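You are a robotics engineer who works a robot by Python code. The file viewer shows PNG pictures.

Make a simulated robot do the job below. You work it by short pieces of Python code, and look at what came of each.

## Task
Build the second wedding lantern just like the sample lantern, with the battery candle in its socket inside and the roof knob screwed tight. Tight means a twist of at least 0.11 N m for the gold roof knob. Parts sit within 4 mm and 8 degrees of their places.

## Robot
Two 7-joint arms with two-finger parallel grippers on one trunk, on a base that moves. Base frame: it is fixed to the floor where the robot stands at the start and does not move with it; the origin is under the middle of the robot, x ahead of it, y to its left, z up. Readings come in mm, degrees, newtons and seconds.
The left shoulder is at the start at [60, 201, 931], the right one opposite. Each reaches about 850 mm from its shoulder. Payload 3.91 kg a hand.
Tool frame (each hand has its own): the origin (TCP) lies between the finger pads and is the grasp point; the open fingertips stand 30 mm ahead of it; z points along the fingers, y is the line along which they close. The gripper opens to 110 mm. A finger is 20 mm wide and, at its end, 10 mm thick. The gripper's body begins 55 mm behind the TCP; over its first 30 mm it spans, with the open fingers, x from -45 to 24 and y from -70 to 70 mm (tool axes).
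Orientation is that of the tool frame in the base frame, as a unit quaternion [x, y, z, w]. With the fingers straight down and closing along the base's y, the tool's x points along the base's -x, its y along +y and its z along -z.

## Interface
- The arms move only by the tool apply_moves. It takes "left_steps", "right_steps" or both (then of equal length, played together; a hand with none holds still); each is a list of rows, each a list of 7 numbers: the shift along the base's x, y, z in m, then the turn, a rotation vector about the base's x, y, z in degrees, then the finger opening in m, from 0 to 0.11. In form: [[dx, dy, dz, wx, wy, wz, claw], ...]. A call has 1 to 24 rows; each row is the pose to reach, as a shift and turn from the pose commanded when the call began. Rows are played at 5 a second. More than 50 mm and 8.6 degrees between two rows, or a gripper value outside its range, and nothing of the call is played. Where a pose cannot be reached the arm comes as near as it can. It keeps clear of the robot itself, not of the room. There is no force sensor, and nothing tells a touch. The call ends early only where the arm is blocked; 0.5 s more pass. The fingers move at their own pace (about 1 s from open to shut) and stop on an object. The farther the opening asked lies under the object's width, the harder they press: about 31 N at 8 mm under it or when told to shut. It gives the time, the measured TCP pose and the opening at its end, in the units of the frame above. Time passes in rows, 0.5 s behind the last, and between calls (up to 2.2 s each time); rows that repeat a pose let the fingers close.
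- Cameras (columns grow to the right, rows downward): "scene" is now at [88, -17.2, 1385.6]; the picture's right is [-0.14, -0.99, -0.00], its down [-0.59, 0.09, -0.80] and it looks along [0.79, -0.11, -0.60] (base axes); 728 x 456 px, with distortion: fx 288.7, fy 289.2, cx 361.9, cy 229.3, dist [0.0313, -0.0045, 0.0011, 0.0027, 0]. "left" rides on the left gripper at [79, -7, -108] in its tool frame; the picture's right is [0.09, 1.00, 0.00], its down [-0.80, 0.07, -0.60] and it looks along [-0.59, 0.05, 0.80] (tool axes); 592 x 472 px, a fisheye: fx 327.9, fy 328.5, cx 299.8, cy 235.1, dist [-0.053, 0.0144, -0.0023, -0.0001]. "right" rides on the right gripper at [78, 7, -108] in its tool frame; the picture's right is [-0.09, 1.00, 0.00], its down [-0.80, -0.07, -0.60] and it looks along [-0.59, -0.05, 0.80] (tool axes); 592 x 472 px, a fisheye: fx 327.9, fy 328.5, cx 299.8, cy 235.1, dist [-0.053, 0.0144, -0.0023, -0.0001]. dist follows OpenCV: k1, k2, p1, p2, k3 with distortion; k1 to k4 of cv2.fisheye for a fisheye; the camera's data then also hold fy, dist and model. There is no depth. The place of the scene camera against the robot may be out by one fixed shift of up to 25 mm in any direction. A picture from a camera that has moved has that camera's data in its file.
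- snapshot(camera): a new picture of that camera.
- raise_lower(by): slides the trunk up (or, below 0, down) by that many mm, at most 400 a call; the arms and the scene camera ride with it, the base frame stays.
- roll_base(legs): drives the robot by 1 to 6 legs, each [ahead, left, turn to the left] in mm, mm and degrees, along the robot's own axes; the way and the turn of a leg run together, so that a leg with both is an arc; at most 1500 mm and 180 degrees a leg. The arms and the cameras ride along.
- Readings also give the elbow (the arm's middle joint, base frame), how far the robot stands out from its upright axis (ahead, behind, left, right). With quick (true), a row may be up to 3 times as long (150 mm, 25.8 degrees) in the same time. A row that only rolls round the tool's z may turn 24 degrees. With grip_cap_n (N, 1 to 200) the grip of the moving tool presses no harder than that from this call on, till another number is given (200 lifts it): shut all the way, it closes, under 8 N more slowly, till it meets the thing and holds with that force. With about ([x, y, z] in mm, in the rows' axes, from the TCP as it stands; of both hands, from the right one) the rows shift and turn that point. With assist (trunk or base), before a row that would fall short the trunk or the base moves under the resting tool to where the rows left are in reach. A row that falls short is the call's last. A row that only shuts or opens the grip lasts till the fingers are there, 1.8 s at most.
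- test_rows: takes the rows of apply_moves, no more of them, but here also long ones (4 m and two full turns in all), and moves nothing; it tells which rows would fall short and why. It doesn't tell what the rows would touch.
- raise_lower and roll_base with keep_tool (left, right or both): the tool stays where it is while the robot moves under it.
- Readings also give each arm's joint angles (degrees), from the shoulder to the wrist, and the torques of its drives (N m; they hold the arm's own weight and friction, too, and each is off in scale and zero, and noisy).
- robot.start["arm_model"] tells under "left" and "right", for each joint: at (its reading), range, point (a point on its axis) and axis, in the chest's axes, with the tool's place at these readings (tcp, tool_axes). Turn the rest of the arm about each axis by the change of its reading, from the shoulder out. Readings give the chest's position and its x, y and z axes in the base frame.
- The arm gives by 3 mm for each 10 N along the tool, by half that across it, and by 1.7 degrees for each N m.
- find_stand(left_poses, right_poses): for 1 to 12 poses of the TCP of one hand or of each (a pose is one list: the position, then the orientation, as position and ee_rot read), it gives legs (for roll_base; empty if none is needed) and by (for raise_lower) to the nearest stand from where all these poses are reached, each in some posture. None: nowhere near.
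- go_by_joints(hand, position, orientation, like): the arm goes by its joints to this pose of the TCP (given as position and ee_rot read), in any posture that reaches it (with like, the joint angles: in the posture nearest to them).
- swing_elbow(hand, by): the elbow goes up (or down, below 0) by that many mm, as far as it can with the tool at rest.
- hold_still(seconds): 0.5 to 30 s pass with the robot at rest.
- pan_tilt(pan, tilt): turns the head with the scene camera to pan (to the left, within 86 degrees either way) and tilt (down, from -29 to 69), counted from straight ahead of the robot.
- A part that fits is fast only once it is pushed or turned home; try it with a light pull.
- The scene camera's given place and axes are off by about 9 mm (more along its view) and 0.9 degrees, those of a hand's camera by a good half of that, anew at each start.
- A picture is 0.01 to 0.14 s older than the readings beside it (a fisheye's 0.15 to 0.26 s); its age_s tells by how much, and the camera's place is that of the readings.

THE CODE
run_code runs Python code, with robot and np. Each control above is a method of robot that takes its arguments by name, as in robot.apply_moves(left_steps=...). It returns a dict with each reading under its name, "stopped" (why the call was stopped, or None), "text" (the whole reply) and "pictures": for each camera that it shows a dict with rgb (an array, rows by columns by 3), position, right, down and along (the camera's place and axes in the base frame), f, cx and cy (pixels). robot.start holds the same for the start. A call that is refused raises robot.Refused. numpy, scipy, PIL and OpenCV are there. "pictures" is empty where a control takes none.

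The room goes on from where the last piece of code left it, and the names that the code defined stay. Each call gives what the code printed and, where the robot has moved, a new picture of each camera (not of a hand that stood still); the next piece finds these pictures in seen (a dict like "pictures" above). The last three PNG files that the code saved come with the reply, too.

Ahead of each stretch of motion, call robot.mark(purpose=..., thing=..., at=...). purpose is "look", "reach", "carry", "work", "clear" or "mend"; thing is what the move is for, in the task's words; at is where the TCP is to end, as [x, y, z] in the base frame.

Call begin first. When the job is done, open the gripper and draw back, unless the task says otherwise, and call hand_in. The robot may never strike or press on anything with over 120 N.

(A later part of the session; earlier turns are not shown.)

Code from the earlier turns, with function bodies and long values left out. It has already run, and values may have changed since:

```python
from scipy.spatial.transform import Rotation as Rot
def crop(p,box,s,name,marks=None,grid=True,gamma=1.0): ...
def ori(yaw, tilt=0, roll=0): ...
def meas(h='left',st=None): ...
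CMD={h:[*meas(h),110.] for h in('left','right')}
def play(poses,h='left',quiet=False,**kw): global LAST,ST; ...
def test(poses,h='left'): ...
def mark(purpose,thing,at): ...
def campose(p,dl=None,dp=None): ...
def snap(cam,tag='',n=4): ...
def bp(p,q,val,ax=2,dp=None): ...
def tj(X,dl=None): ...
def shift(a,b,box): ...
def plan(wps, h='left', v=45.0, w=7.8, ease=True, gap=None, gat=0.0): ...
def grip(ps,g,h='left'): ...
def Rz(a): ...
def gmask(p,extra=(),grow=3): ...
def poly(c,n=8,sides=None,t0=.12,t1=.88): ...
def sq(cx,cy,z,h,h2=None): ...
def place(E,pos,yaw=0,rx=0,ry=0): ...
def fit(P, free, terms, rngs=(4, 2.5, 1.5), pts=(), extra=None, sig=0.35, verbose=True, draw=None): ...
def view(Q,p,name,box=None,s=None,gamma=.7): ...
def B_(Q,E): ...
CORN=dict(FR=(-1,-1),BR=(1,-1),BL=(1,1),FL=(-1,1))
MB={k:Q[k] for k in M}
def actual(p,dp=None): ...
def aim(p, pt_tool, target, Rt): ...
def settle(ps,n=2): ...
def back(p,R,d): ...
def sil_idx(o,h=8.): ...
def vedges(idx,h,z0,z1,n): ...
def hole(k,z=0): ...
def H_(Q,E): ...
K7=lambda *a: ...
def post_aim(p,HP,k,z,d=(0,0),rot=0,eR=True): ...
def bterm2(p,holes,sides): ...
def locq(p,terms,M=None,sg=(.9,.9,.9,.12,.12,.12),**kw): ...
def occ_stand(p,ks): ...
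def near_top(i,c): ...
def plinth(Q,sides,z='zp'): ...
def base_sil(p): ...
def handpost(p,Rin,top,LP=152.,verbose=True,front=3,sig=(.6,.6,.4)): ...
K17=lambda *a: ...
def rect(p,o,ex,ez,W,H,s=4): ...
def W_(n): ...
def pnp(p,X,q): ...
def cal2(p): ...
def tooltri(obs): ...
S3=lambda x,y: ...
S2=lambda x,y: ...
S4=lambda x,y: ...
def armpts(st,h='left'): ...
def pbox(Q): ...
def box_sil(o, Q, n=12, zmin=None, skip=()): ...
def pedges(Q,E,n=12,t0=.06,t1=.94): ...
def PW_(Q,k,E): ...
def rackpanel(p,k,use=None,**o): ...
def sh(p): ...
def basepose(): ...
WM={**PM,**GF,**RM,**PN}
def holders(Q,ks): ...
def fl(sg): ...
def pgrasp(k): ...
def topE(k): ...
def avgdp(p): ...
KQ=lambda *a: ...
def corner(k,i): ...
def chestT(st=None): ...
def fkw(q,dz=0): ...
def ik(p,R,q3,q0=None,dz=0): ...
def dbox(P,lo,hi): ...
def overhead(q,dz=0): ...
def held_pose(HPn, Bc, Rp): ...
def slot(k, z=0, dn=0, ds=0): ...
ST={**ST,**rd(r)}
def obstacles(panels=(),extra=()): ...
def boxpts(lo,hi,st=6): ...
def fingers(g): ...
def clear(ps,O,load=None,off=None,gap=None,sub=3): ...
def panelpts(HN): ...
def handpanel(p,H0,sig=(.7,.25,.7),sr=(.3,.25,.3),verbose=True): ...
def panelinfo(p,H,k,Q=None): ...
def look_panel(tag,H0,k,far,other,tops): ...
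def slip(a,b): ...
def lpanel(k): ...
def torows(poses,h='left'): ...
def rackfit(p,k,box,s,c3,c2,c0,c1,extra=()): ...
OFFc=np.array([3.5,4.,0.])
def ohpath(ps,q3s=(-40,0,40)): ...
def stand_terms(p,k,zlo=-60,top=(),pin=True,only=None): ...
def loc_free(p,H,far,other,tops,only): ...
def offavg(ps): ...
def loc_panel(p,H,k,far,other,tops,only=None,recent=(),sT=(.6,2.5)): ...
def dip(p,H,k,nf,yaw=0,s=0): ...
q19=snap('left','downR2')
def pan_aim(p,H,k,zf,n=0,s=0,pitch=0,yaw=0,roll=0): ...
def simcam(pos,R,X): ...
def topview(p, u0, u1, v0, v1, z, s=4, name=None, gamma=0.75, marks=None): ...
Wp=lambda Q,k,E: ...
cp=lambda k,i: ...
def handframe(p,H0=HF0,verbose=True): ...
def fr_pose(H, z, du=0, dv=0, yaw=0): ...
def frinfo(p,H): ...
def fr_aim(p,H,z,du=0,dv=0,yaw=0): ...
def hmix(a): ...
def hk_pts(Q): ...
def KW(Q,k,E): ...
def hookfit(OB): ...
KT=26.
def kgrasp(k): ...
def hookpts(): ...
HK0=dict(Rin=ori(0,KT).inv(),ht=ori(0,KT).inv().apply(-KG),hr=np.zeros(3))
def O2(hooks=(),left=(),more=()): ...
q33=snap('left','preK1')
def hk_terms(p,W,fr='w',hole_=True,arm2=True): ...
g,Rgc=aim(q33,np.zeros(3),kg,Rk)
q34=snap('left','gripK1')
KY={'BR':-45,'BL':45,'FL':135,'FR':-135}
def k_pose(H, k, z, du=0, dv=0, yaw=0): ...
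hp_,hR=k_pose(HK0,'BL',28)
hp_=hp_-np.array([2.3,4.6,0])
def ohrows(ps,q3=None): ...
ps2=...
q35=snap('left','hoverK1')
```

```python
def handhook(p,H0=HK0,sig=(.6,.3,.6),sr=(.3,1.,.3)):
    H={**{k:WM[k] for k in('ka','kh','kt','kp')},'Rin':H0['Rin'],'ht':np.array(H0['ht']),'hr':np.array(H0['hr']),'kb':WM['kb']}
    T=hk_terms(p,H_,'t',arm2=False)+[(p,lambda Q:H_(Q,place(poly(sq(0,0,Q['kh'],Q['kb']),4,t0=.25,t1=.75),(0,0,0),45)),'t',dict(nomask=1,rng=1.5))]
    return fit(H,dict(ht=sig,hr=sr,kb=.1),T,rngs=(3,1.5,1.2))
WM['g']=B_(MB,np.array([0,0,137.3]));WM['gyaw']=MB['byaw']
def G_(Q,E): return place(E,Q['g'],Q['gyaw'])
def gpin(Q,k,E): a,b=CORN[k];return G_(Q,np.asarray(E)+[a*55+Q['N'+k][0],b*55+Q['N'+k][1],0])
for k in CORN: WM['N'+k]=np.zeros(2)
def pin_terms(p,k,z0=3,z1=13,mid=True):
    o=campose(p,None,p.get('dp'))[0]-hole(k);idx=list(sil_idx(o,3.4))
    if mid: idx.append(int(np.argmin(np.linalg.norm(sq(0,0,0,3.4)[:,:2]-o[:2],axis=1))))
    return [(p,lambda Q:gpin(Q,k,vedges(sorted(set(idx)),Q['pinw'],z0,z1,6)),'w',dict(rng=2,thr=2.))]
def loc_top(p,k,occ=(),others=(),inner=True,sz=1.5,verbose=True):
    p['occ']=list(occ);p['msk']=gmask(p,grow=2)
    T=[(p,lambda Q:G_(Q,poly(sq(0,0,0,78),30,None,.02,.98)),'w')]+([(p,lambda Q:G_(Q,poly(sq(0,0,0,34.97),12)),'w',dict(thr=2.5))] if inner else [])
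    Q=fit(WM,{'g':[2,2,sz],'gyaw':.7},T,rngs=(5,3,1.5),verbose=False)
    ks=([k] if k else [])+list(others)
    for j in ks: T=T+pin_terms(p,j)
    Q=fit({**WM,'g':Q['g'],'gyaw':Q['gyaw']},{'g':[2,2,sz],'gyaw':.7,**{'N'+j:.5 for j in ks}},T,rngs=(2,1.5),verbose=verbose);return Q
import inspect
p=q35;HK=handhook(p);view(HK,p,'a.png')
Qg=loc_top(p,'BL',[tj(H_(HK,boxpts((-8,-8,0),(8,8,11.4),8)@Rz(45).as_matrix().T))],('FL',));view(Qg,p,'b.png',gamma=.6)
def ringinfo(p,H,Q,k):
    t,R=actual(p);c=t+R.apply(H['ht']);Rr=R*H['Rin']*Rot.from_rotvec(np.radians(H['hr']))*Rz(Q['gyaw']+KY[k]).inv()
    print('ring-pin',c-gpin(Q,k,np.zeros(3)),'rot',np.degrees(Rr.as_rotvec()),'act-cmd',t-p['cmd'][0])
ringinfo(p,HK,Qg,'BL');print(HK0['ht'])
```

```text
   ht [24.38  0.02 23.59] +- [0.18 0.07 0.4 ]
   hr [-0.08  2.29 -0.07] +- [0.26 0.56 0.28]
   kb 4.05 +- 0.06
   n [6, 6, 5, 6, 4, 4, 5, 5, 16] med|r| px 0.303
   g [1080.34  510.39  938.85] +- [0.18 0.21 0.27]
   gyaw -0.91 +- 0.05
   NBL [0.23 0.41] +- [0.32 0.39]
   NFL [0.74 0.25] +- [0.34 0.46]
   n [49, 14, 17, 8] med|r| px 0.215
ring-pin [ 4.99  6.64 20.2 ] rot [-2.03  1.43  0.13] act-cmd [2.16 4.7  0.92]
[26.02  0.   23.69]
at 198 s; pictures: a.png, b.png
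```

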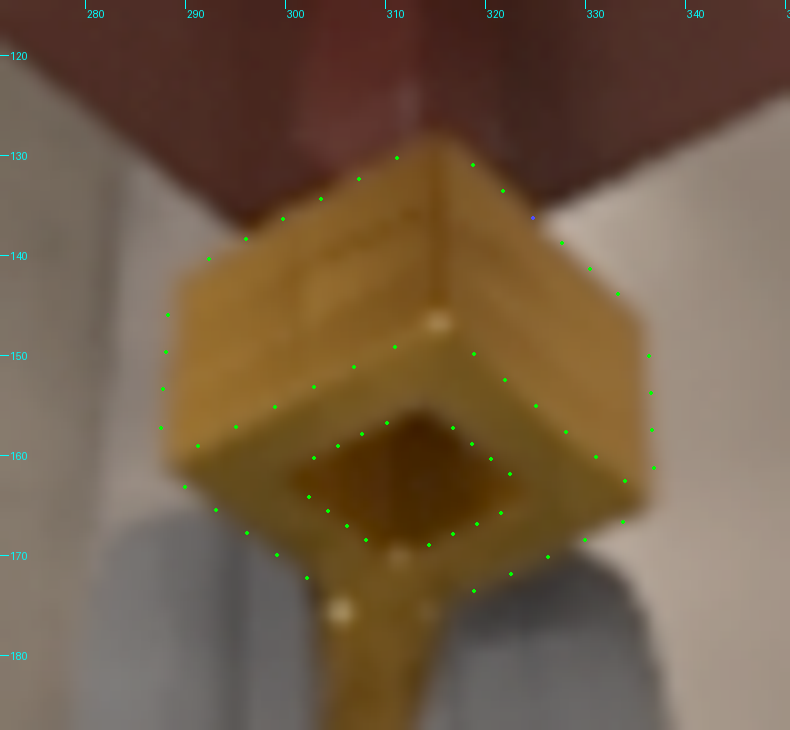

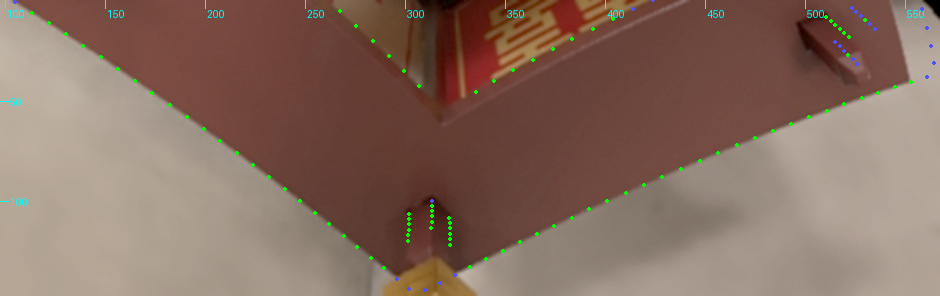

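```python
def frame_terms(p,inner=True):
    o=Rz(-WM['gyaw']).apply(campose(p,None,p.get('dp'))[0]-WM['g']);T=[]
    for s,d in enumerate((-o[1],o[0],o[1],-o[0])):
        T.append((p,lambda Q,s=s,z=(0 if d<78 else -6.3):G_(Q,poly(sq(0,0,z,78),30,[s],.02,.98)),'w'))
        if inner: T.append((p,lambda Q,s=s,z=(-6.3 if d<35 else 0):G_(Q,poly(sq(0,0,z,34.97),14,[s],.05,.95)),'w'))
    return T
def loc_top(p,k,occ=(),others=(),inner=True,sz=1.,verbose=True):
    p['occ']=list(occ);p['msk']=gmask(p,grow=2)
    T=frame_terms(p,inner)
    Q=fit(WM,{'g':[2,2,sz],'gyaw':.7},T,rngs=(4,2.5,1.5),verbose=False)
    ks=([k] if k else [])+list(others)
    for j in ks: T=T+pin_terms(p,j)
    Q=fit({**WM,'g':Q['g'],'gyaw':Q['gyaw']},{'g':[2,2,sz],'gyaw':.7,**{'N'+j:.5 for j in ks}},T,rngs=(2,1.5),verbose=verbose);return Q
def ringocc(H): return [tj(H_(H,boxpts((-8,-8,0),(8,8,11.4),8)@Rz(45).as_matrix().T))]
Qg=loc_top(p,'BL',ringocc(HK),('FL',));view(Qg,p,'b.png',gamma=.6,box=(230,0,570,150),s=5)
ringinfo(p,HK,Qg,'BL')
q34['dp']=avgdp(q34);H34=handhook(q34)
print(slip.__name__,shift(q34,q35,(292,138,333,170)))
```

```text
g [1085.43  516.32  931.57] +- [0.06 0.08 0.1 ]
   gyaw -0.86 +- 0.04
   NBL [0.08 0.21] +- [0.32 0.39]
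   NFL [-0.25 -0.27] +- [0.22 0.42]
   n [0, 0, 24, 7, 27, 10, 4, 0, 17, 18] med|r| px 0.079
ring-pin [ 0.11  0.86 27.48] rot [-2.03  1.43  0.08] act-cmd [2.16 4.7  0.92]
   ht [24.21 -0.11 23.16] +- [0.16 0.06 0.36]
   hr [ 0.29 -0.02 -0.09] +- [0.26 0.49 0.27]
   kb 4.08 +- 0.06
   n [6, 6, 6, 6, 4, 4, 4, 5, 16] med|r| px 0.224
slip [-6.67 -3.61]
at 198 s; pictures: b.png
```

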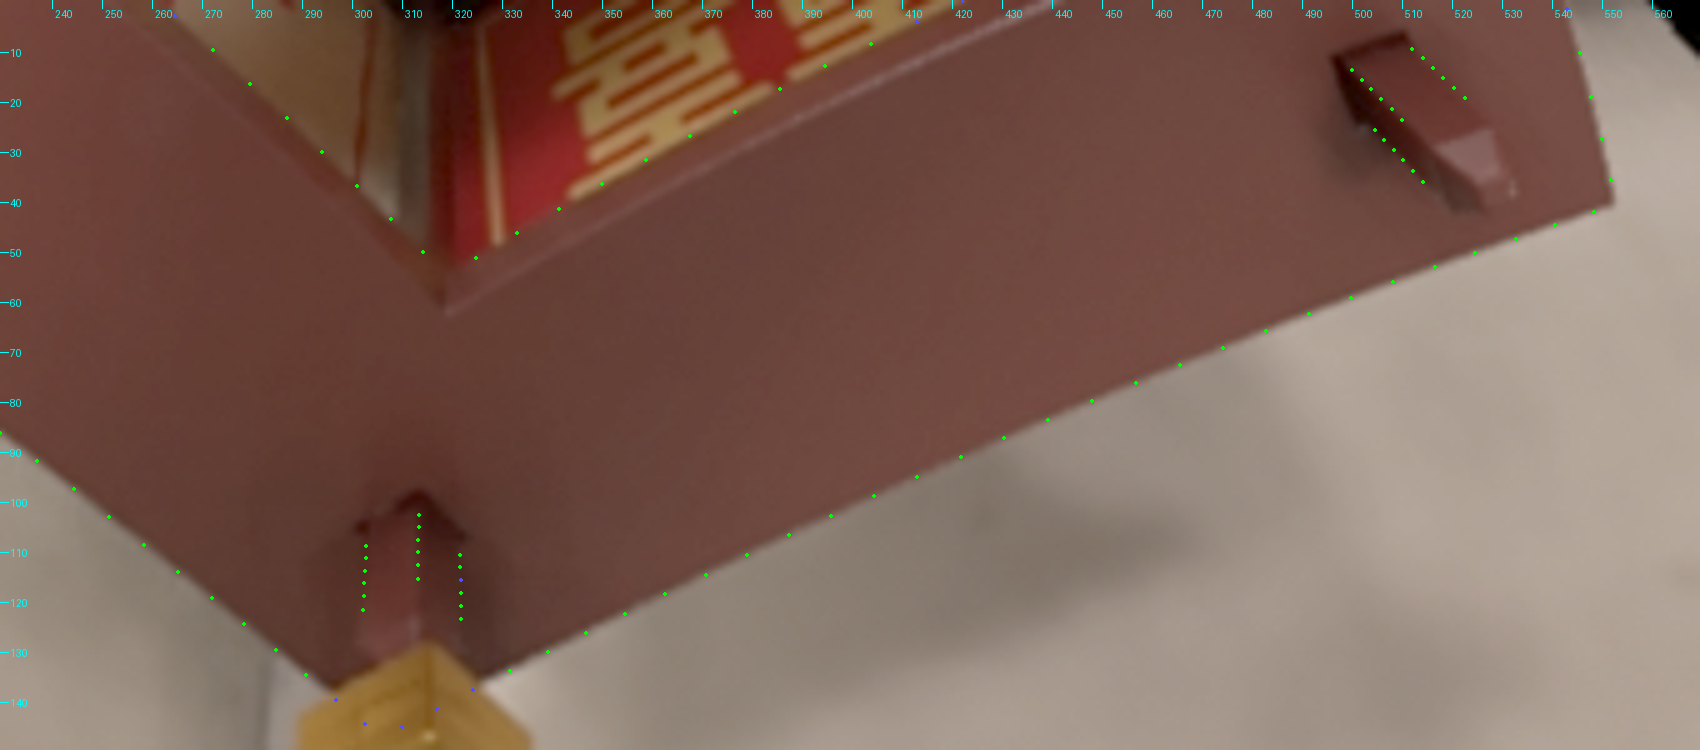

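```python
def ray(p,q,dp=None):
    dp=p['dp'] if dp is None else dp;o=campose(p,None,dp)[0];d=bp(p,[q],o[2]-100,dp=dp)[0]-o;return o,d/np.linalg.norm(d)
def onu(p,q,u): o,d=ray(p,q);return o+d*(u-o[0])/d[0]
u0=hole('FR')[0]-.7
a=onu(q19,(340,103),u0-7.85);b=onu(q19,(334,234),u0-1.9);c=onu(q19,(335,213),u0-3.4);print('pin length',b[2]-a[2],'taper from',c[2]-a[2])
o,d=ray(q35,(528.6,38.3));pc=gpin(Qg,'FL',np.zeros(3));t=((pc-o)[:2]@d[:2])/(d[:2]@d[:2]);print('tip over frame',(o+t*d-pc))
```

```text
pin length 28.032790756021996 taper from 23.911501232553064
tip over frame [-0.03 -0.01 22.45]
at 198 s; pictures: none, as the robot has not moved
```

```python
def k_aim(p,H,Q,k,z,du=0,dv=0):
    Rt=Rz(Q['gyaw']+KY[k])*(H['Rin']*Rot.from_rotvec(np.radians(H['hr']))).inv()
    return aim(p,H['ht'],gpin(Q,k,np.zeros(3))+[du,dv,z],Rt)
HK['hr']=np.array([0,1.2,0.])
ps=[(*k_aim(q35,HK,Qg,'BL',z),0.) for z in(26,23,20,16,12)]
print(ps[0][0]-CMD['left'][0])
play(ps);d=meas()[0]-CMD['left'][0]
if d[2]<2.8:
    play([(*k_aim(q35,HK,Qg,'BL',z),0.) for z in(6,2,.8,.8)])
q36=snap('left','downK1');q36['dp']=avgdp(q36);H2=handhook(q36,HK)
Q2=loc_top(q36,None,ringocc(H2));ringinfo(q36,H2,Q2,'BL')
crop(q36,(270,100,360,200),8,'a.png',gamma=.7)
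```

```text
[-0.48 -1.56 -1.22]
t=199.6 tcp [1150.8   578.15  974.2 ] ypr [44.29 27.14  0.32] gap 5.1 | meas-cmd [ 3.8   4.59 -0.58] [-0.19  0.11  0.34]
   q [91.8, 42.9, 17.9, 33.2, -25.1, 59.6, 21.2] tq [-0.18, -20.78, 1.18, -6.01, -0.11, -0.57, 0.07] elbow [ 802.1   376.15 1184.9 ] chest z 1030.8 stopped None
t=200.7 tcp [1150.76  578.47  963.3 ] ypr [44.26 27.12  0.21] gap 5.1 | meas-cmd [ 3.76  4.9  -0.28] [-0.28  0.05  0.31]
   q [91.8, 43.2, 17.6, 34.5, -25.1, 58.1, 21.7] tq [0.14, -20.3, 1.21, -5.94, -0.09, -0.54, 0.04] elbow [ 802.45  375.66 1184.2 ] chest z 1030.8 stopped None
   ht [24.06  0.03 23.58] +- [0.19 0.07 0.42]
   hr [-0.06 -0.94 -0.  ] +- [0.26 0.55 0.28]
   kb 4.03 +- 0.07
   n [6, 6, 2, 3, 4, 4, 2, 5, 12] med|r| px 0.255
   g [1085.38  516.7   929.95] +- [0.07 0.08 0.09]
   gyaw -1.15 +- 0.04
   n [1, 0, 26, 8, 25, 14, 4, 1] med|r| px 0.135
ring-pin [ 1.21 -0.26  1.7 ] rot [ 1.5  -1.33  0.39] act-cmd [3.44 4.12 0.02]
at 201 s; pictures: scene, left, a.png
```

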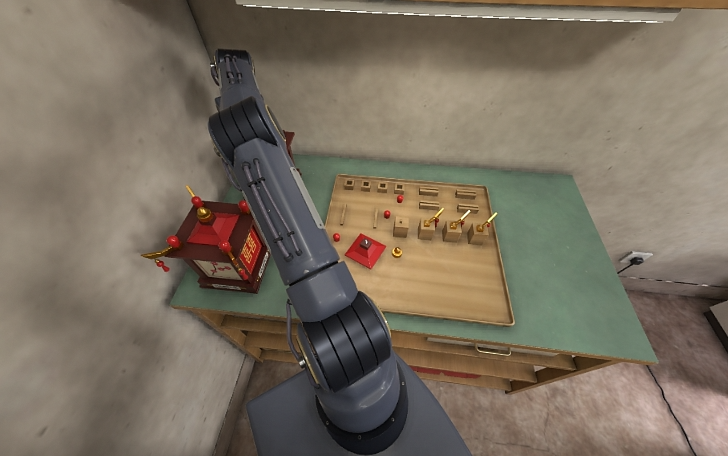

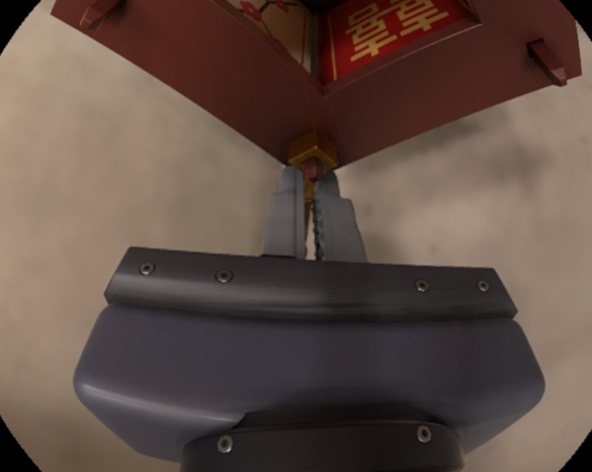

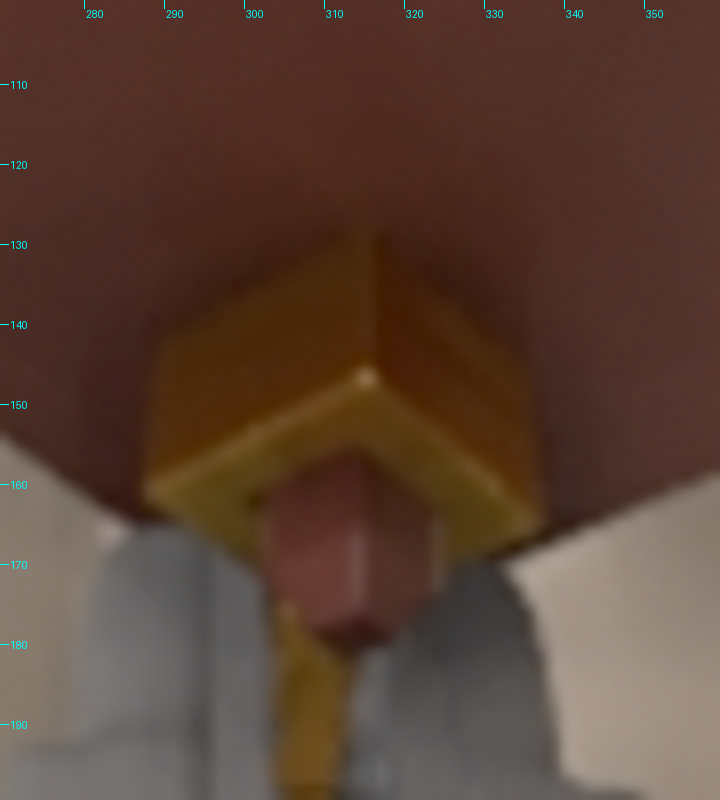

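```python
def ring_terms(p,k):
    W=lambda Q,E:KW(Q,k,E);T=hk_terms(p,W);return [(a,b,c,{}) for a,b,c,d in [T[i] for i in(0,1,2,3,4,5,6,7,8,9)]]
p=q33;p['occ']=[];p['msk']=gmask(p,grow=1)
d=WM['K1']-np.array([944.86,101.22,-46.12])
Q=dict(WM)
for k in('K2','K3','K4'): Q[k]=WM[k]+d*[1,1,0]
Q=fit(Q,{'K2':[1,1,1.],'K3':[1,1,1.]},ring_terms(p,'K2')+ring_terms(p,'K3'),rngs=(2,1.5,1.2));view(Q,p,'a.png')
print(WM['K1'],Q['K4'])
```

```text
K2 [943.56  31.31 -46.18] +- [0.09 0.1  0.18]
   K3 [942.25 -40.19 -45.72] +- [0.1  0.16 0.28]
   n [6, 6, 6, 6, 4, 4, 2, 5, 6, 8, 5, 6, 6, 6, 4, 4, 3, 5, 5, 5] med|r| px 0.246
[944.72 102.68 -46.11] [ 940.53 -114.38  -45.17]
at 201 s; pictures: a.png
```

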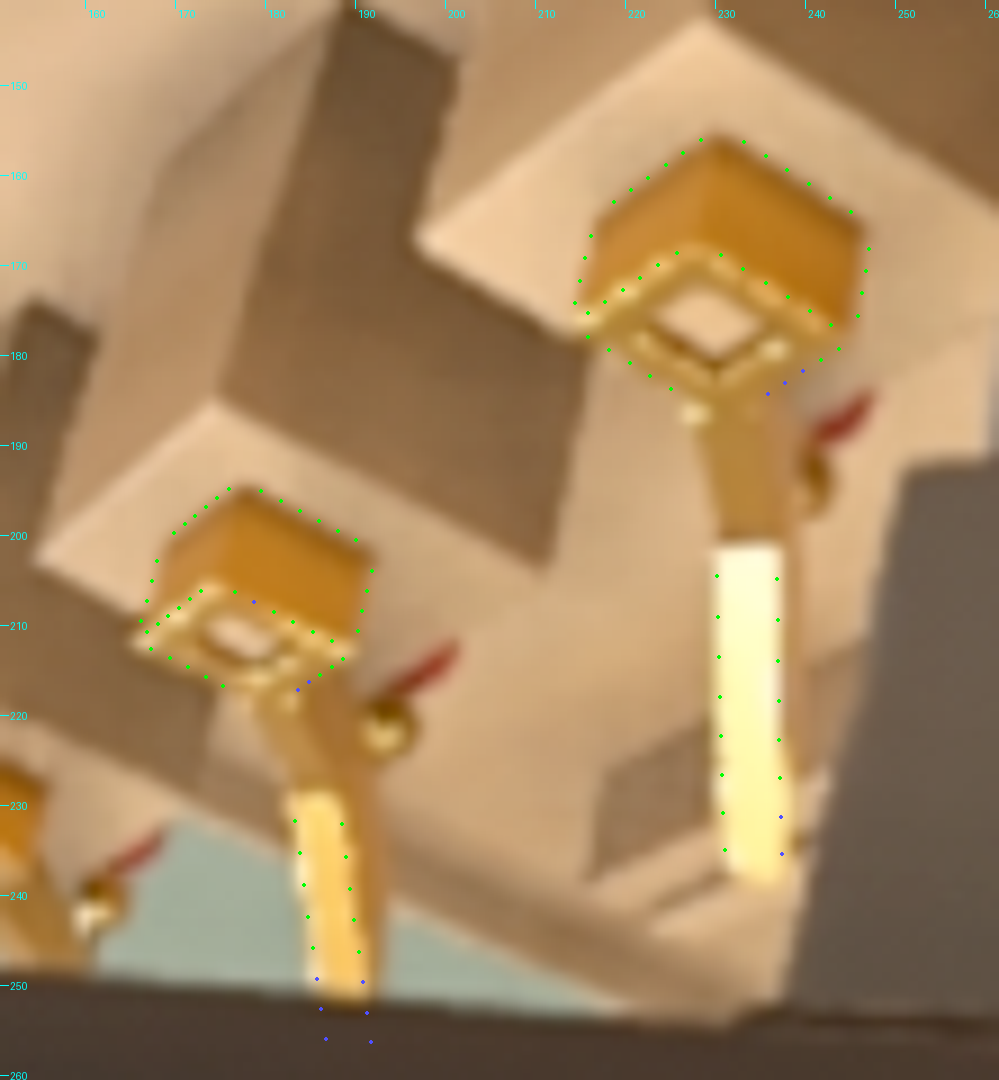

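```python
WM['K2']=Q['K2'];WM['K3']=Q['K3'];WM['K4']=np.array([941.,-112.,-45.6])
WM['g']=np.array([1085.4,516.5,930.3]);WM['gyaw']=-1.0
KG2=np.array([14.,0,33.4])
def kcmd(k):
    Rk=ori(WM[k][2],KT);return aim(q33,np.zeros(3),KW(WM,k,KG2),Rk)
p0,R0,_=CMD['left']
g,Rgc=kcmd('K2');print(g)
ps_open=grip([],22);sv=list(CMD['left']);CMD['left'][2]=22.
w1=back(p0,R0,16)+[0,0,18]
ps=plan([(w1,R0),(w1+[-35,-40,14],ori(36,KT)),((1010,380,995),ori(5,KT)),((945,130,920),ori(-40,KT)),(back(g,Rgc,38),Rgc),(g,Rgc)])
ps=ps[:-1]+[ps[-1]]
clear(ps[1:-3],O2(('BL',),('K2','K3')));ohrows(ps,30);CMD['left']=sv
r=test(ps_open+ps);print([np.round(x[0]-g).tolist() for x in ps[-5:]])
```

```text
[950.31  15.75 848.44]
clearance {'hand': (60.7, 'row', 0, 'obst', 21), 'fingers': (3.2, 'row', 0, 'obst', 5)}
[104, 84, 81, 91, 110, 129, 146, 162, 178, 192, 206, 216, 222, 225, 226, 220, 217] ik err 0.0
18 rows: every row is in reach
[[-7.0, 97.0, 66.0], [-10.0, 49.0, 54.0], [-12.0, 14.0, 36.0], [-5.0, 2.0, 11.0], [-0.0, 0.0, 0.0]]
at 201 s; pictures: scene
```

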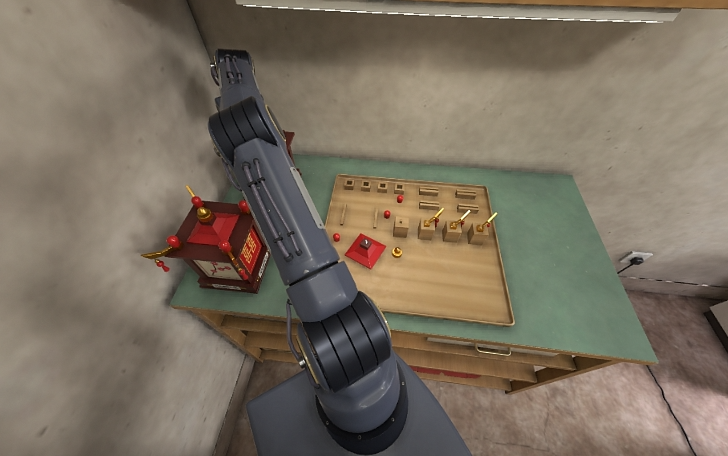

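```python
def to_hook(k,via,w1):
    g,Rgc=kcmd(k);sv=list(CMD['left']);CMD['left'][2]=22.
    ps=plan([(w1,sv[1])]+via+[(back(g,Rgc,60)+[0,12,4],Rgc),(back(g,Rgc,30),Rgc)],ease=False)+[(back(g,Rgc,12),Rgc,22.),(back(g,Rgc,3),Rgc,22.),(g,Rgc,22.)]
    CMD['left']=sv;return ps,g,Rgc
ps,g,Rgc=to_hook('K2',[(w1+[-35,-40,14],ori(36,KT)),((1010,380,995),ori(5,KT)),((945,140,930),ori(-40,KT))],w1)
print([np.round(x[0]-g).tolist() for x in ps[-6:]],np.round(ps[0][0]-p0))
ps=[(p0+(w1-p0)*.45,R0,22.)]+ps
mark('clear','gold hook',w1);play(ps_open,quiet=True)
mark('reach','gold hook',g);play(ps)
q37=snap('left','atK2');q37['dp']=avgdp(q37);H2=handhook(q37,HK0,sig=(1.5,1.5,1.5),sr=(.3,.3,.5));view(H2,q37,'a.png')
```

```text
[[-14.0, 76.0, 72.0], [-18.0, 35.0, 60.0], [-9.0, 10.0, 27.0], [-4.0, 4.0, 11.0], [-1.0, 1.0, 3.0], [0.0, 0.0, 0.0]] [-10. -10.  37.]
t=206.2 tcp [951.87  21.04 848.9 ] ypr [-46.35  26.16   0.13] gap 22.2 | meas-cmd [1.56 5.29 0.46] [0.05 0.23 0.25]
   q [46.3, 24.5, 13.9, 114.8, -56.3, 10.8, 22.4] tq [-2.98, -13.27, 2.45, -2.26, -0.1, -0.54, 0.01] elbow [ 778.01  235.48 1283.  ] chest z 1030.7 stopped None
   ht [26.29 -0.22 23.36] +- [0.19 0.07 0.47]
   hr [ 0.17 -0.2   0.18] +- [0.26 0.26 0.39]
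   kb 4.04 +- 0.06
   n [6, 6, 6, 6, 4, 4, 5, 5, 16] med|r| px 0.216
at 206 s; pictures: scene, left, a.png
```

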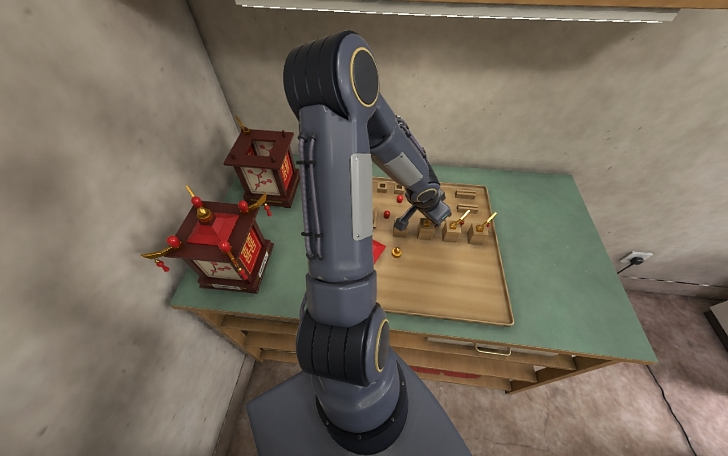

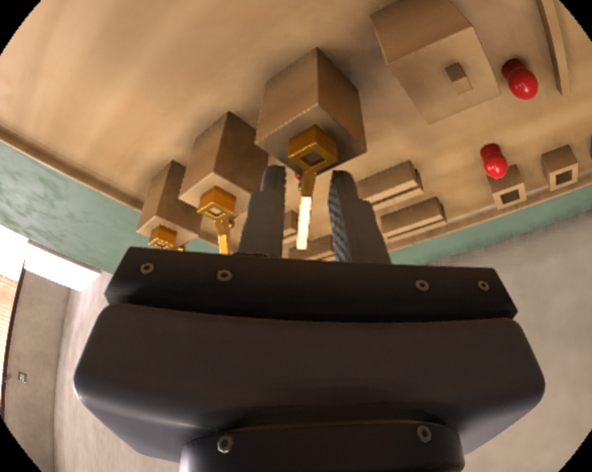

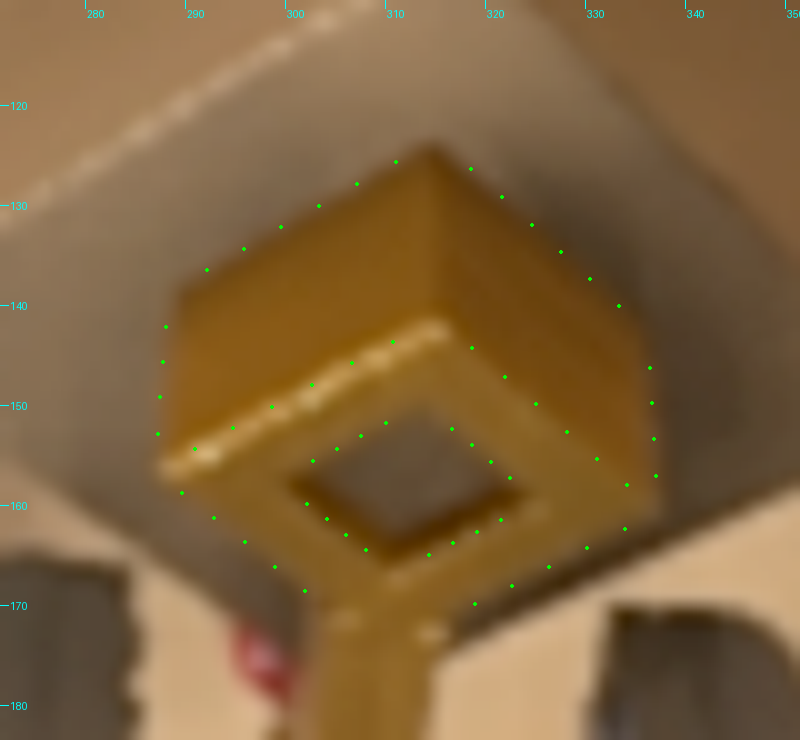

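```python
play(grip([],0),grip_cap_n=40)
q38=snap('left','gripK2');q38['dp']=avgdp(q38);HKg=handhook(q38,H2,sig=(.6,.5,.6),sr=(.3,.3,.3))
OFk=np.array([2.6,4.6,.3])
def k_hover(H,k,z=28):
    Rt=Rz(WM['gyaw']+KY[k])*H['Rin'].inv();a,b=CORN[k]
    return G_(WM,np.array([a*55,b*55,z]))-Rt.apply(H['ht'])-OFk,Rot.from_rotvec(np.radians([.2,0,-.3]))*Rt
hp_,hR=k_hover(HKg,'BR');print(hp_)
ps2=[(g+[0,0,9],Rgc,0.)]+plan([(g+[0,0,16],Rgc),(g+[8,14,66],Rgc),((1060,230,975),Rgc),(hp_+[0,-60,14],hR),(hp_+[0,-10,6],hR),(hp_,hR)])
clear(ps2[3:],O2(('BL',),('K3',)),H_(HKg,hookpts()),gap=5);ohrows(ps2,30);r=test(ps2)
```

```text
t=207.0 tcp [952.23  21.21 849.3 ] ypr [-46.36  25.92   0.09] gap 5.6 | meas-cmd [1.92 5.46 0.86] [0.2  0.42 0.24]
   q [46.7, 24.5, 14.3, 114.7, -56.0, 11.0, 22.1] tq [-2.37, -12.82, 3.01, -2.89, 0.0, -0.43, 0.08] elbow [ 779.57  235.01 1287.7 ] chest z 1030.7 stopped None
   ht [24.82 -0.16 23.85] +- [0.15 0.06 0.37]
   hr [ 0.17 -0.33  0.07] +- [0.26 0.27 0.28]
   kb 4.06 +- 0.05
   n [5, 6, 6, 6, 4, 4, 3, 5, 16] med|r| px 0.205
[1145.18  447.53  990.32]
clearance {'hand': (59.4, 'row', 10, 'obst', 22), 'fingers': (13.5, 'row', 12, 'obst', 3), 'load': (4.0, 'row', 12, 'obst', 3)}
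[217, 217, 207, 193, 176, 158, 141, 125, 111, 96, 84, 78, 78, 85, 100, 108] ik err 0.0
16 rows: every row is in reach
at 207 s; pictures: scene, left
```

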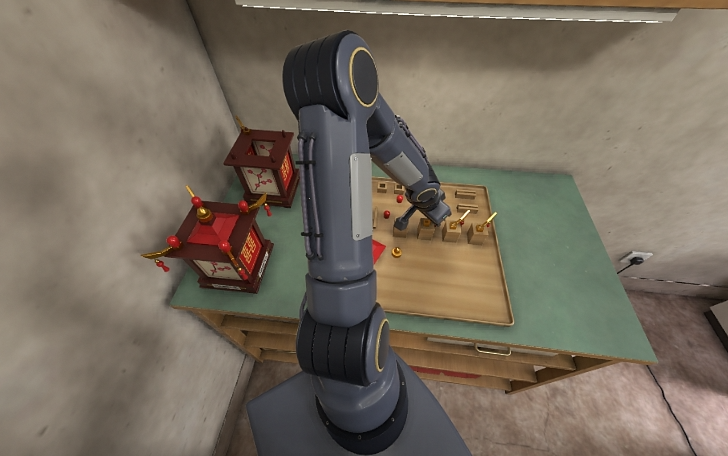

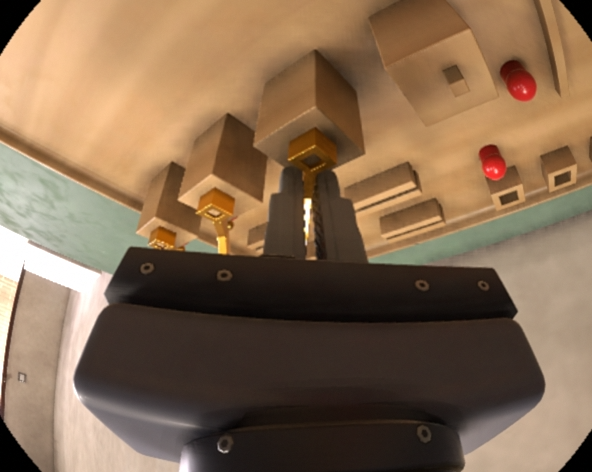

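```python
mark('carry','gold hook',k_hover(HKg,'BR',0)[0])
play(settle(ps2))
def k_measure(tag,k,Hg,others=(),occ=()):
    p=snap('left',tag);p['dp']=avgdp(p);H=handhook(p,Hg,sig=(.4,.3,.4),sr=(.3,.5,.3))
    Q=loc_top(p,k,ringocc(H)+list(occ),others);ringinfo(p,H,Q,k);view(Q,p,'a.png',gamma=.6,box=(200,0,440,180),s=5);return p,H,Q
q39,HK,Qg=k_measure('hoverK2','BR',HKg)
```

```text
t=211.4 tcp [1146.83  450.84  990.9 ] ypr [-46.1   25.63  -0.18] gap 5.6 | meas-cmd [1.64 3.31 0.58] [-0.06  0.39  0.21]
   q [97.2, 46.6, 44.5, 27.6, -13.9, 82.5, -68.9] tq [-0.55, -20.65, 2.55, -4.47, 0.4, -0.15, 0.12] elbow [ 794.51  401.12 1162.8 ] chest z 1029.7 stopped None
   ht [24.89 -0.13 23.8 ] +- [0.13 0.07 0.3 ]
   hr [0.31 0.05 0.07] +- [0.25 0.37 0.27]
   kb 4.06 +- 0.06
   n [6, 6, 6, 6, 4, 4, 5, 5, 16] med|r| px 0.232
   g [1084.23  513.84  931.19] +- [0.11 0.1  0.15]
   gyaw -0.55 +- 0.06
   NBR [ 0.51 -0.23] +- [0.38 0.32]
   n [26, 8, 25, 11, 4, 0, 0, 0, 18] med|r| px 0.221
ring-pin [-0.26  2.3  27.62] rot [ 0.49  0.18 -0.52] act-cmd [2.33 4.19 0.7 ]
at 211 s; pictures: scene, left, a.png
```

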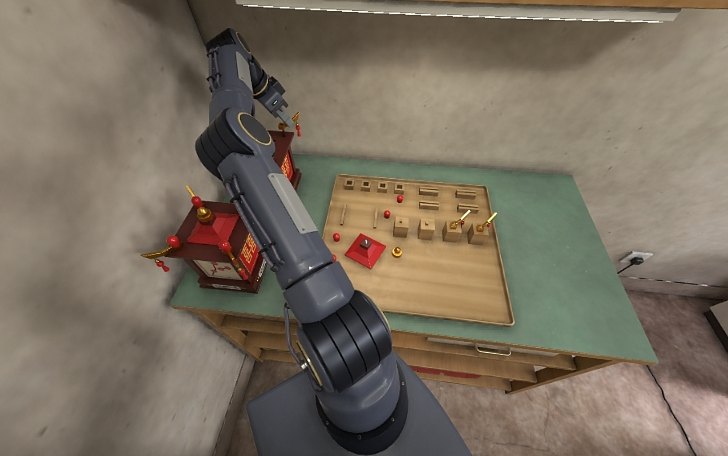

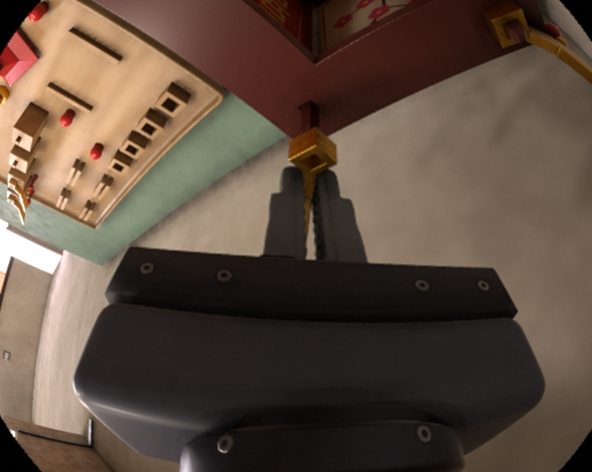

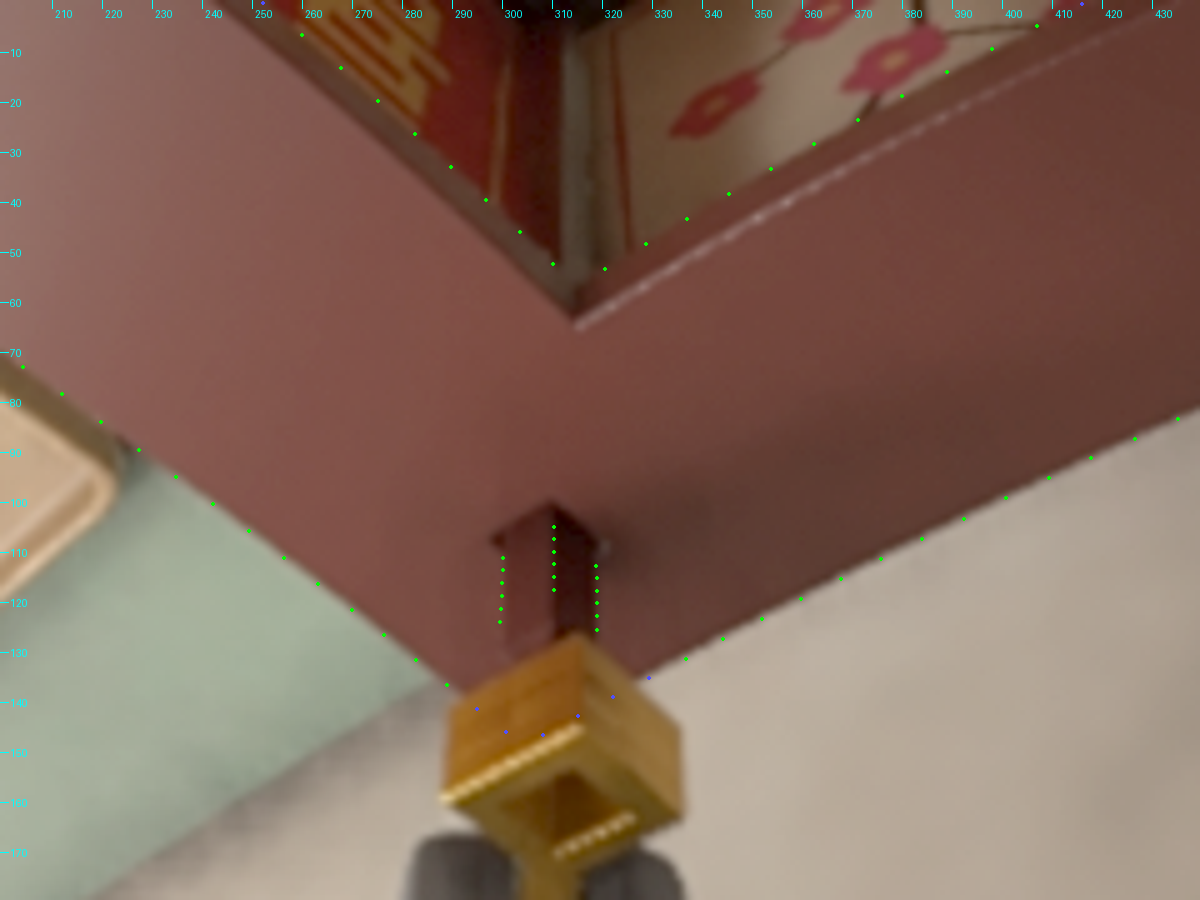

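```python
def k_down(p,H,Q,k,tag):
    ps=[(*k_aim(p,H,Q,k,z),0.) for z in(26,23,20,16,12)]
    play(ps,quiet=True);d=meas()[0]-CMD['left'][0];print('give',d)
    if d[2]<2.8: play([(*k_aim(p,H,Q,k,z),0.) for z in(6,1.5,.3)])
    q=snap('left',tag);q['dp']=avgdp(q);H2=handhook(q,H);Q2=loc_top(q,None,ringocc(H2));ringinfo(q,H2,Q2,k)
    crop(q,(270,100,360,200),8,'a.png',gamma=.7);return q
q40=k_down(q39,HK,Qg,'BR','downK2')
```

```text
give [ 2.78  4.92 -0.5 ]
t=213.6 tcp [1147.4   450.34  963.8 ] ypr [-45.6   26.05  -0.28] gap 5.6 | meas-cmd [1.98 4.75 0.7 ] [0.06 0.34 0.19]
   q [98.7, 47.4, 44.5, 32.0, -13.2, 78.0, -69.1] tq [0.58, -19.81, 2.95, -4.24, 0.46, -0.18, 0.08] elbow [ 791.53  409.23 1161.5 ] chest z 1029.7 stopped None
   ht [25.1   0.08 22.97] +- [0.19 0.07 0.42]
   hr [ 0.5  -0.86  0.13] +- [0.26 0.57 0.28]
   kb 4.03 +- 0.07
   n [6, 6, 2, 6, 4, 4, 3, 5, 10] med|r| px 0.239
   g [1083.97  515.7   930.49] +- [0.08 0.08 0.09]
   gyaw -0.9 +- 0.05
   n [26, 10, 26, 14, 4, 0, 0, 0] med|r| px 0.104
ring-pin [ 0.77 -0.76  2.1 ] rot [-0.5  -0.72  0.38] act-cmd [2.25 4.63 1.14]
at 214 s; pictures: scene, left, a.png
```

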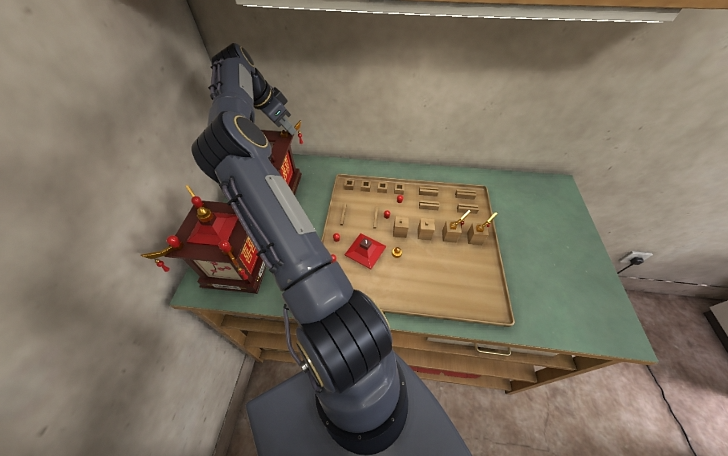

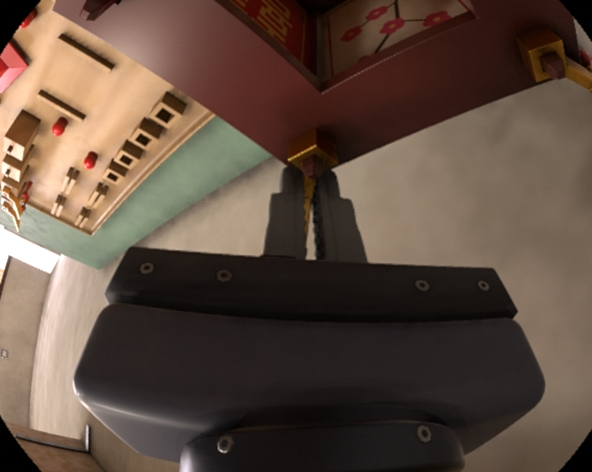

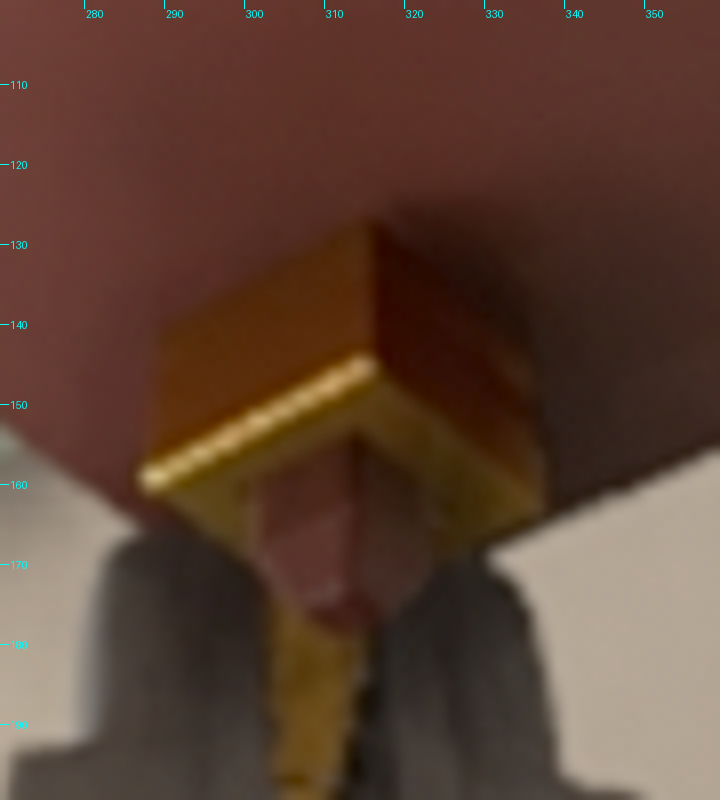

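```python
p0,R0,_=CMD['left'];w1=back(p0,R0,16)+[0,0,18]
ps,g,Rgc=to_hook('K3',[(w1+[-30,-45,8],R0),((1010,190,965),R0)],w1)
ps=[(p0+(w1-p0)*.45,R0,22.)]+ps
clear(ps[2:-4],O2(('BL','BR'),('K3','K4')),gap=22) if False else None
sv=list(CMD['left']);CMD['left']=list(ps[1]);clear(ps[2:-4],O2(('BL','BR'),('K3','K4')));CMD['left']=sv
ohrows(ps,40);print([np.round(x[0]-g).tolist() for x in ps[-6:]]);r=test(ps)
```

```text
clearance {'hand': (76.7, 'row', 0, 'obst', 22), 'fingers': (17.9, 'row', 0, 'obst', 3)}
[121, 106, 85, 84, 92, 105, 119, 135, 150, 167, 186, 203, 216, 220, 211, 204, 200, 199] ik err 0.0
[[-13.0, 66.0, 76.0], [-19.0, 34.0, 60.0], [-9.0, 10.0, 27.0], [-4.0, 4.0, 11.0], [-1.0, 1.0, 3.0], [0.0, 0.0, 0.0]]
18 rows: every row is in reach
at 214 s; pictures: scene
```

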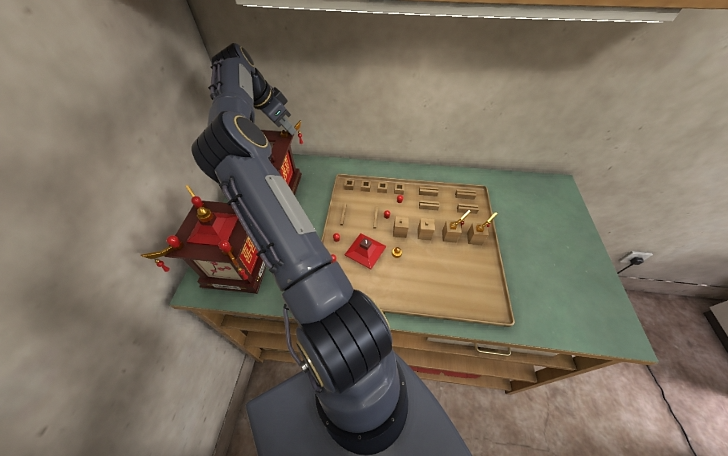

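```python
mark('clear','gold hook',w1);play(grip([],22),quiet=True)
mark('reach','gold hook',g);play(ps)
q41=snap('left','atK3');q41['dp']=avgdp(q41);H2=handhook(q41,HK0,sig=(1.5,1.5,1.5),sr=(.3,.3,.5))
hp_,hR=k_hover(HKg,'FL');print(hp_)
sv=list(CMD['left']);CMD['left'][2]=0.
ps2=[(g+[0,0,9],Rgc,0.)]+plan([(g+[0,0,16],Rgc),(g+[0,14,66],ori(-42,KT)),((945,170,975),ori(10,KT)),((955,400,1005),ori(75,KT)),((975,545,1005),ori(122,KT)),(hp_+[-10,-3,8],hR),(hp_,hR)])
clear(ps2[3:],O2(('BL','BR'),('K4',)),H_(HKg,hookpts()),gap=5);ohrows(ps2,30);CMD['left']=sv;r=test(ps2)
```

```text
t=219.1 tcp [951.39 -50.21 846.9 ] ypr [-45.85  26.43   0.05] gap 22.2 | meas-cmd [ 2.32  5.47 -1.54] [-0.19  0.09  0.29]
   q [39.8, 30.9, 18.9, 108.9, -72.3, 18.9, 44.6] tq [-3.11, -12.95, 4.01, -3.04, -0.05, -0.25, 0.0] elbow [ 801.41  206.87 1265.7 ] chest z 1031.3 stopped None
   ht [24.18 -0.57 22.89] +- [0.19 0.07 0.45]
   hr [ 0.13 -0.09 -0.02] +- [0.25 0.26 0.39]
   kb 4.01 +- 0.06
   n [6, 6, 6, 6, 4, 4, 4, 5, 16] med|r| px 0.194
[1020.42  576.27  990.32]
clearance {'hand': (49.8, 'row', 22, 'obst', 21), 'fingers': (10.7, 'row', 22, 'obst', 7), 'load': (4.0, 'row', 22, 'obst', 7)}
[206, 209, 208, 210, 210, 209, 207, 205, 201, 196, 189, 181, 171, 160, 149, 137, 126, 116, 107, 98, 91, 86, 84, 89, 100, 108] ik err 0.0
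26 rows: every row is in reach
at 219 s; pictures: scene, left
```

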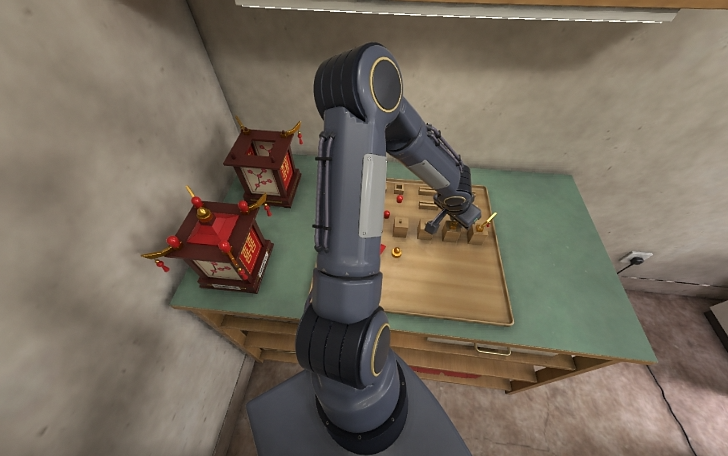

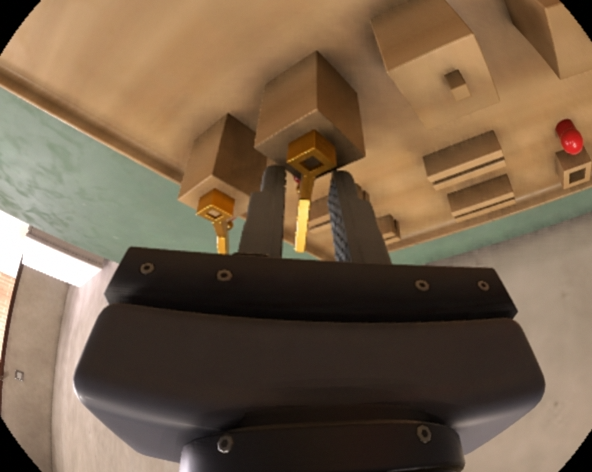

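```python
play(grip([],0),grip_cap_n=40,quiet=True);print(ST['left_finger_gap'])
q42=snap('left','gripK3');q42['dp']=avgdp(q42);HKg=handhook(q42,H2,sig=(.6,.5,.6),sr=(.3,.3,.3))
hp_,hR=k_hover(HKg,'FL')
ps2=[(g+[0,0,9],Rgc,0.)]+plan([(g+[0,0,16],Rgc),(g+[0,14,66],ori(-42,KT)),((945,170,975),ori(10,KT)),((955,400,1005),ori(75,KT)),((975,545,1005),ori(122,KT)),(hp_+[-10,-3,8],hR),(hp_,hR)],w=8.2)
mark('carry','gold hook',k_hover(HKg,'FL',0)[0])
assert 4<ST['left_finger_gap']<6.5
play(settle(ps2))
q43,HK,Qg=k_measure('hoverK3','FL',HKg)
```

```text
5.0
   ht [23.43 -0.07 23.46] +- [0.16 0.07 0.37]
   hr [ 0.26 -0.14 -0.11] +- [0.26 0.27 0.28]
   kb 4.08 +- 0.06
   n [5, 6, 6, 6, 4, 4, 4, 5, 14] med|r| px 0.271
t=226.9 tcp [1023.42  580.88  989.1 ] ypr [133.98  26.12  -0.28] gap 5.0 | meas-cmd [ 2.19  5.33 -0.26] [ 0.08 -0.12  0.28]
   q [83.5, 42.9, -9.3, 29.3, -19.6, 92.9, 101.4] tq [-0.21, -20.63, -0.6, -5.72, -0.48, -0.01, 0.05] elbow [ 817.37  348.32 1182.9 ] chest z 1030.9 stopped None
   ht [23.53  0.15 23.39] +- [0.14 0.06 0.31]
   hr [-0.08  0.36 -0.12] +- [0.26 0.37 0.28]
   kb 4.0 +- 0.06
   n [6, 6, 6, 5, 4, 4, 5, 5, 16] med|r| px 0.275
   g [1085.15  517.48  930.19] +- [0.18 0.07 0.11]
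   gyaw -0.53 +- 0.06
   NFL [-0.25 -0.18] +- [0.4  0.37]
   n [5, 0, 0, 0, 26, 8, 2, 4, 3] med|r| px 0.114
ring-pin [ 1.49 -0.27 27.67] rot [ 0.05 -0.55 -0.62] act-cmd [ 3.08  4.8  -0.16]
at 227 s; pictures: scene, left, a.png
```

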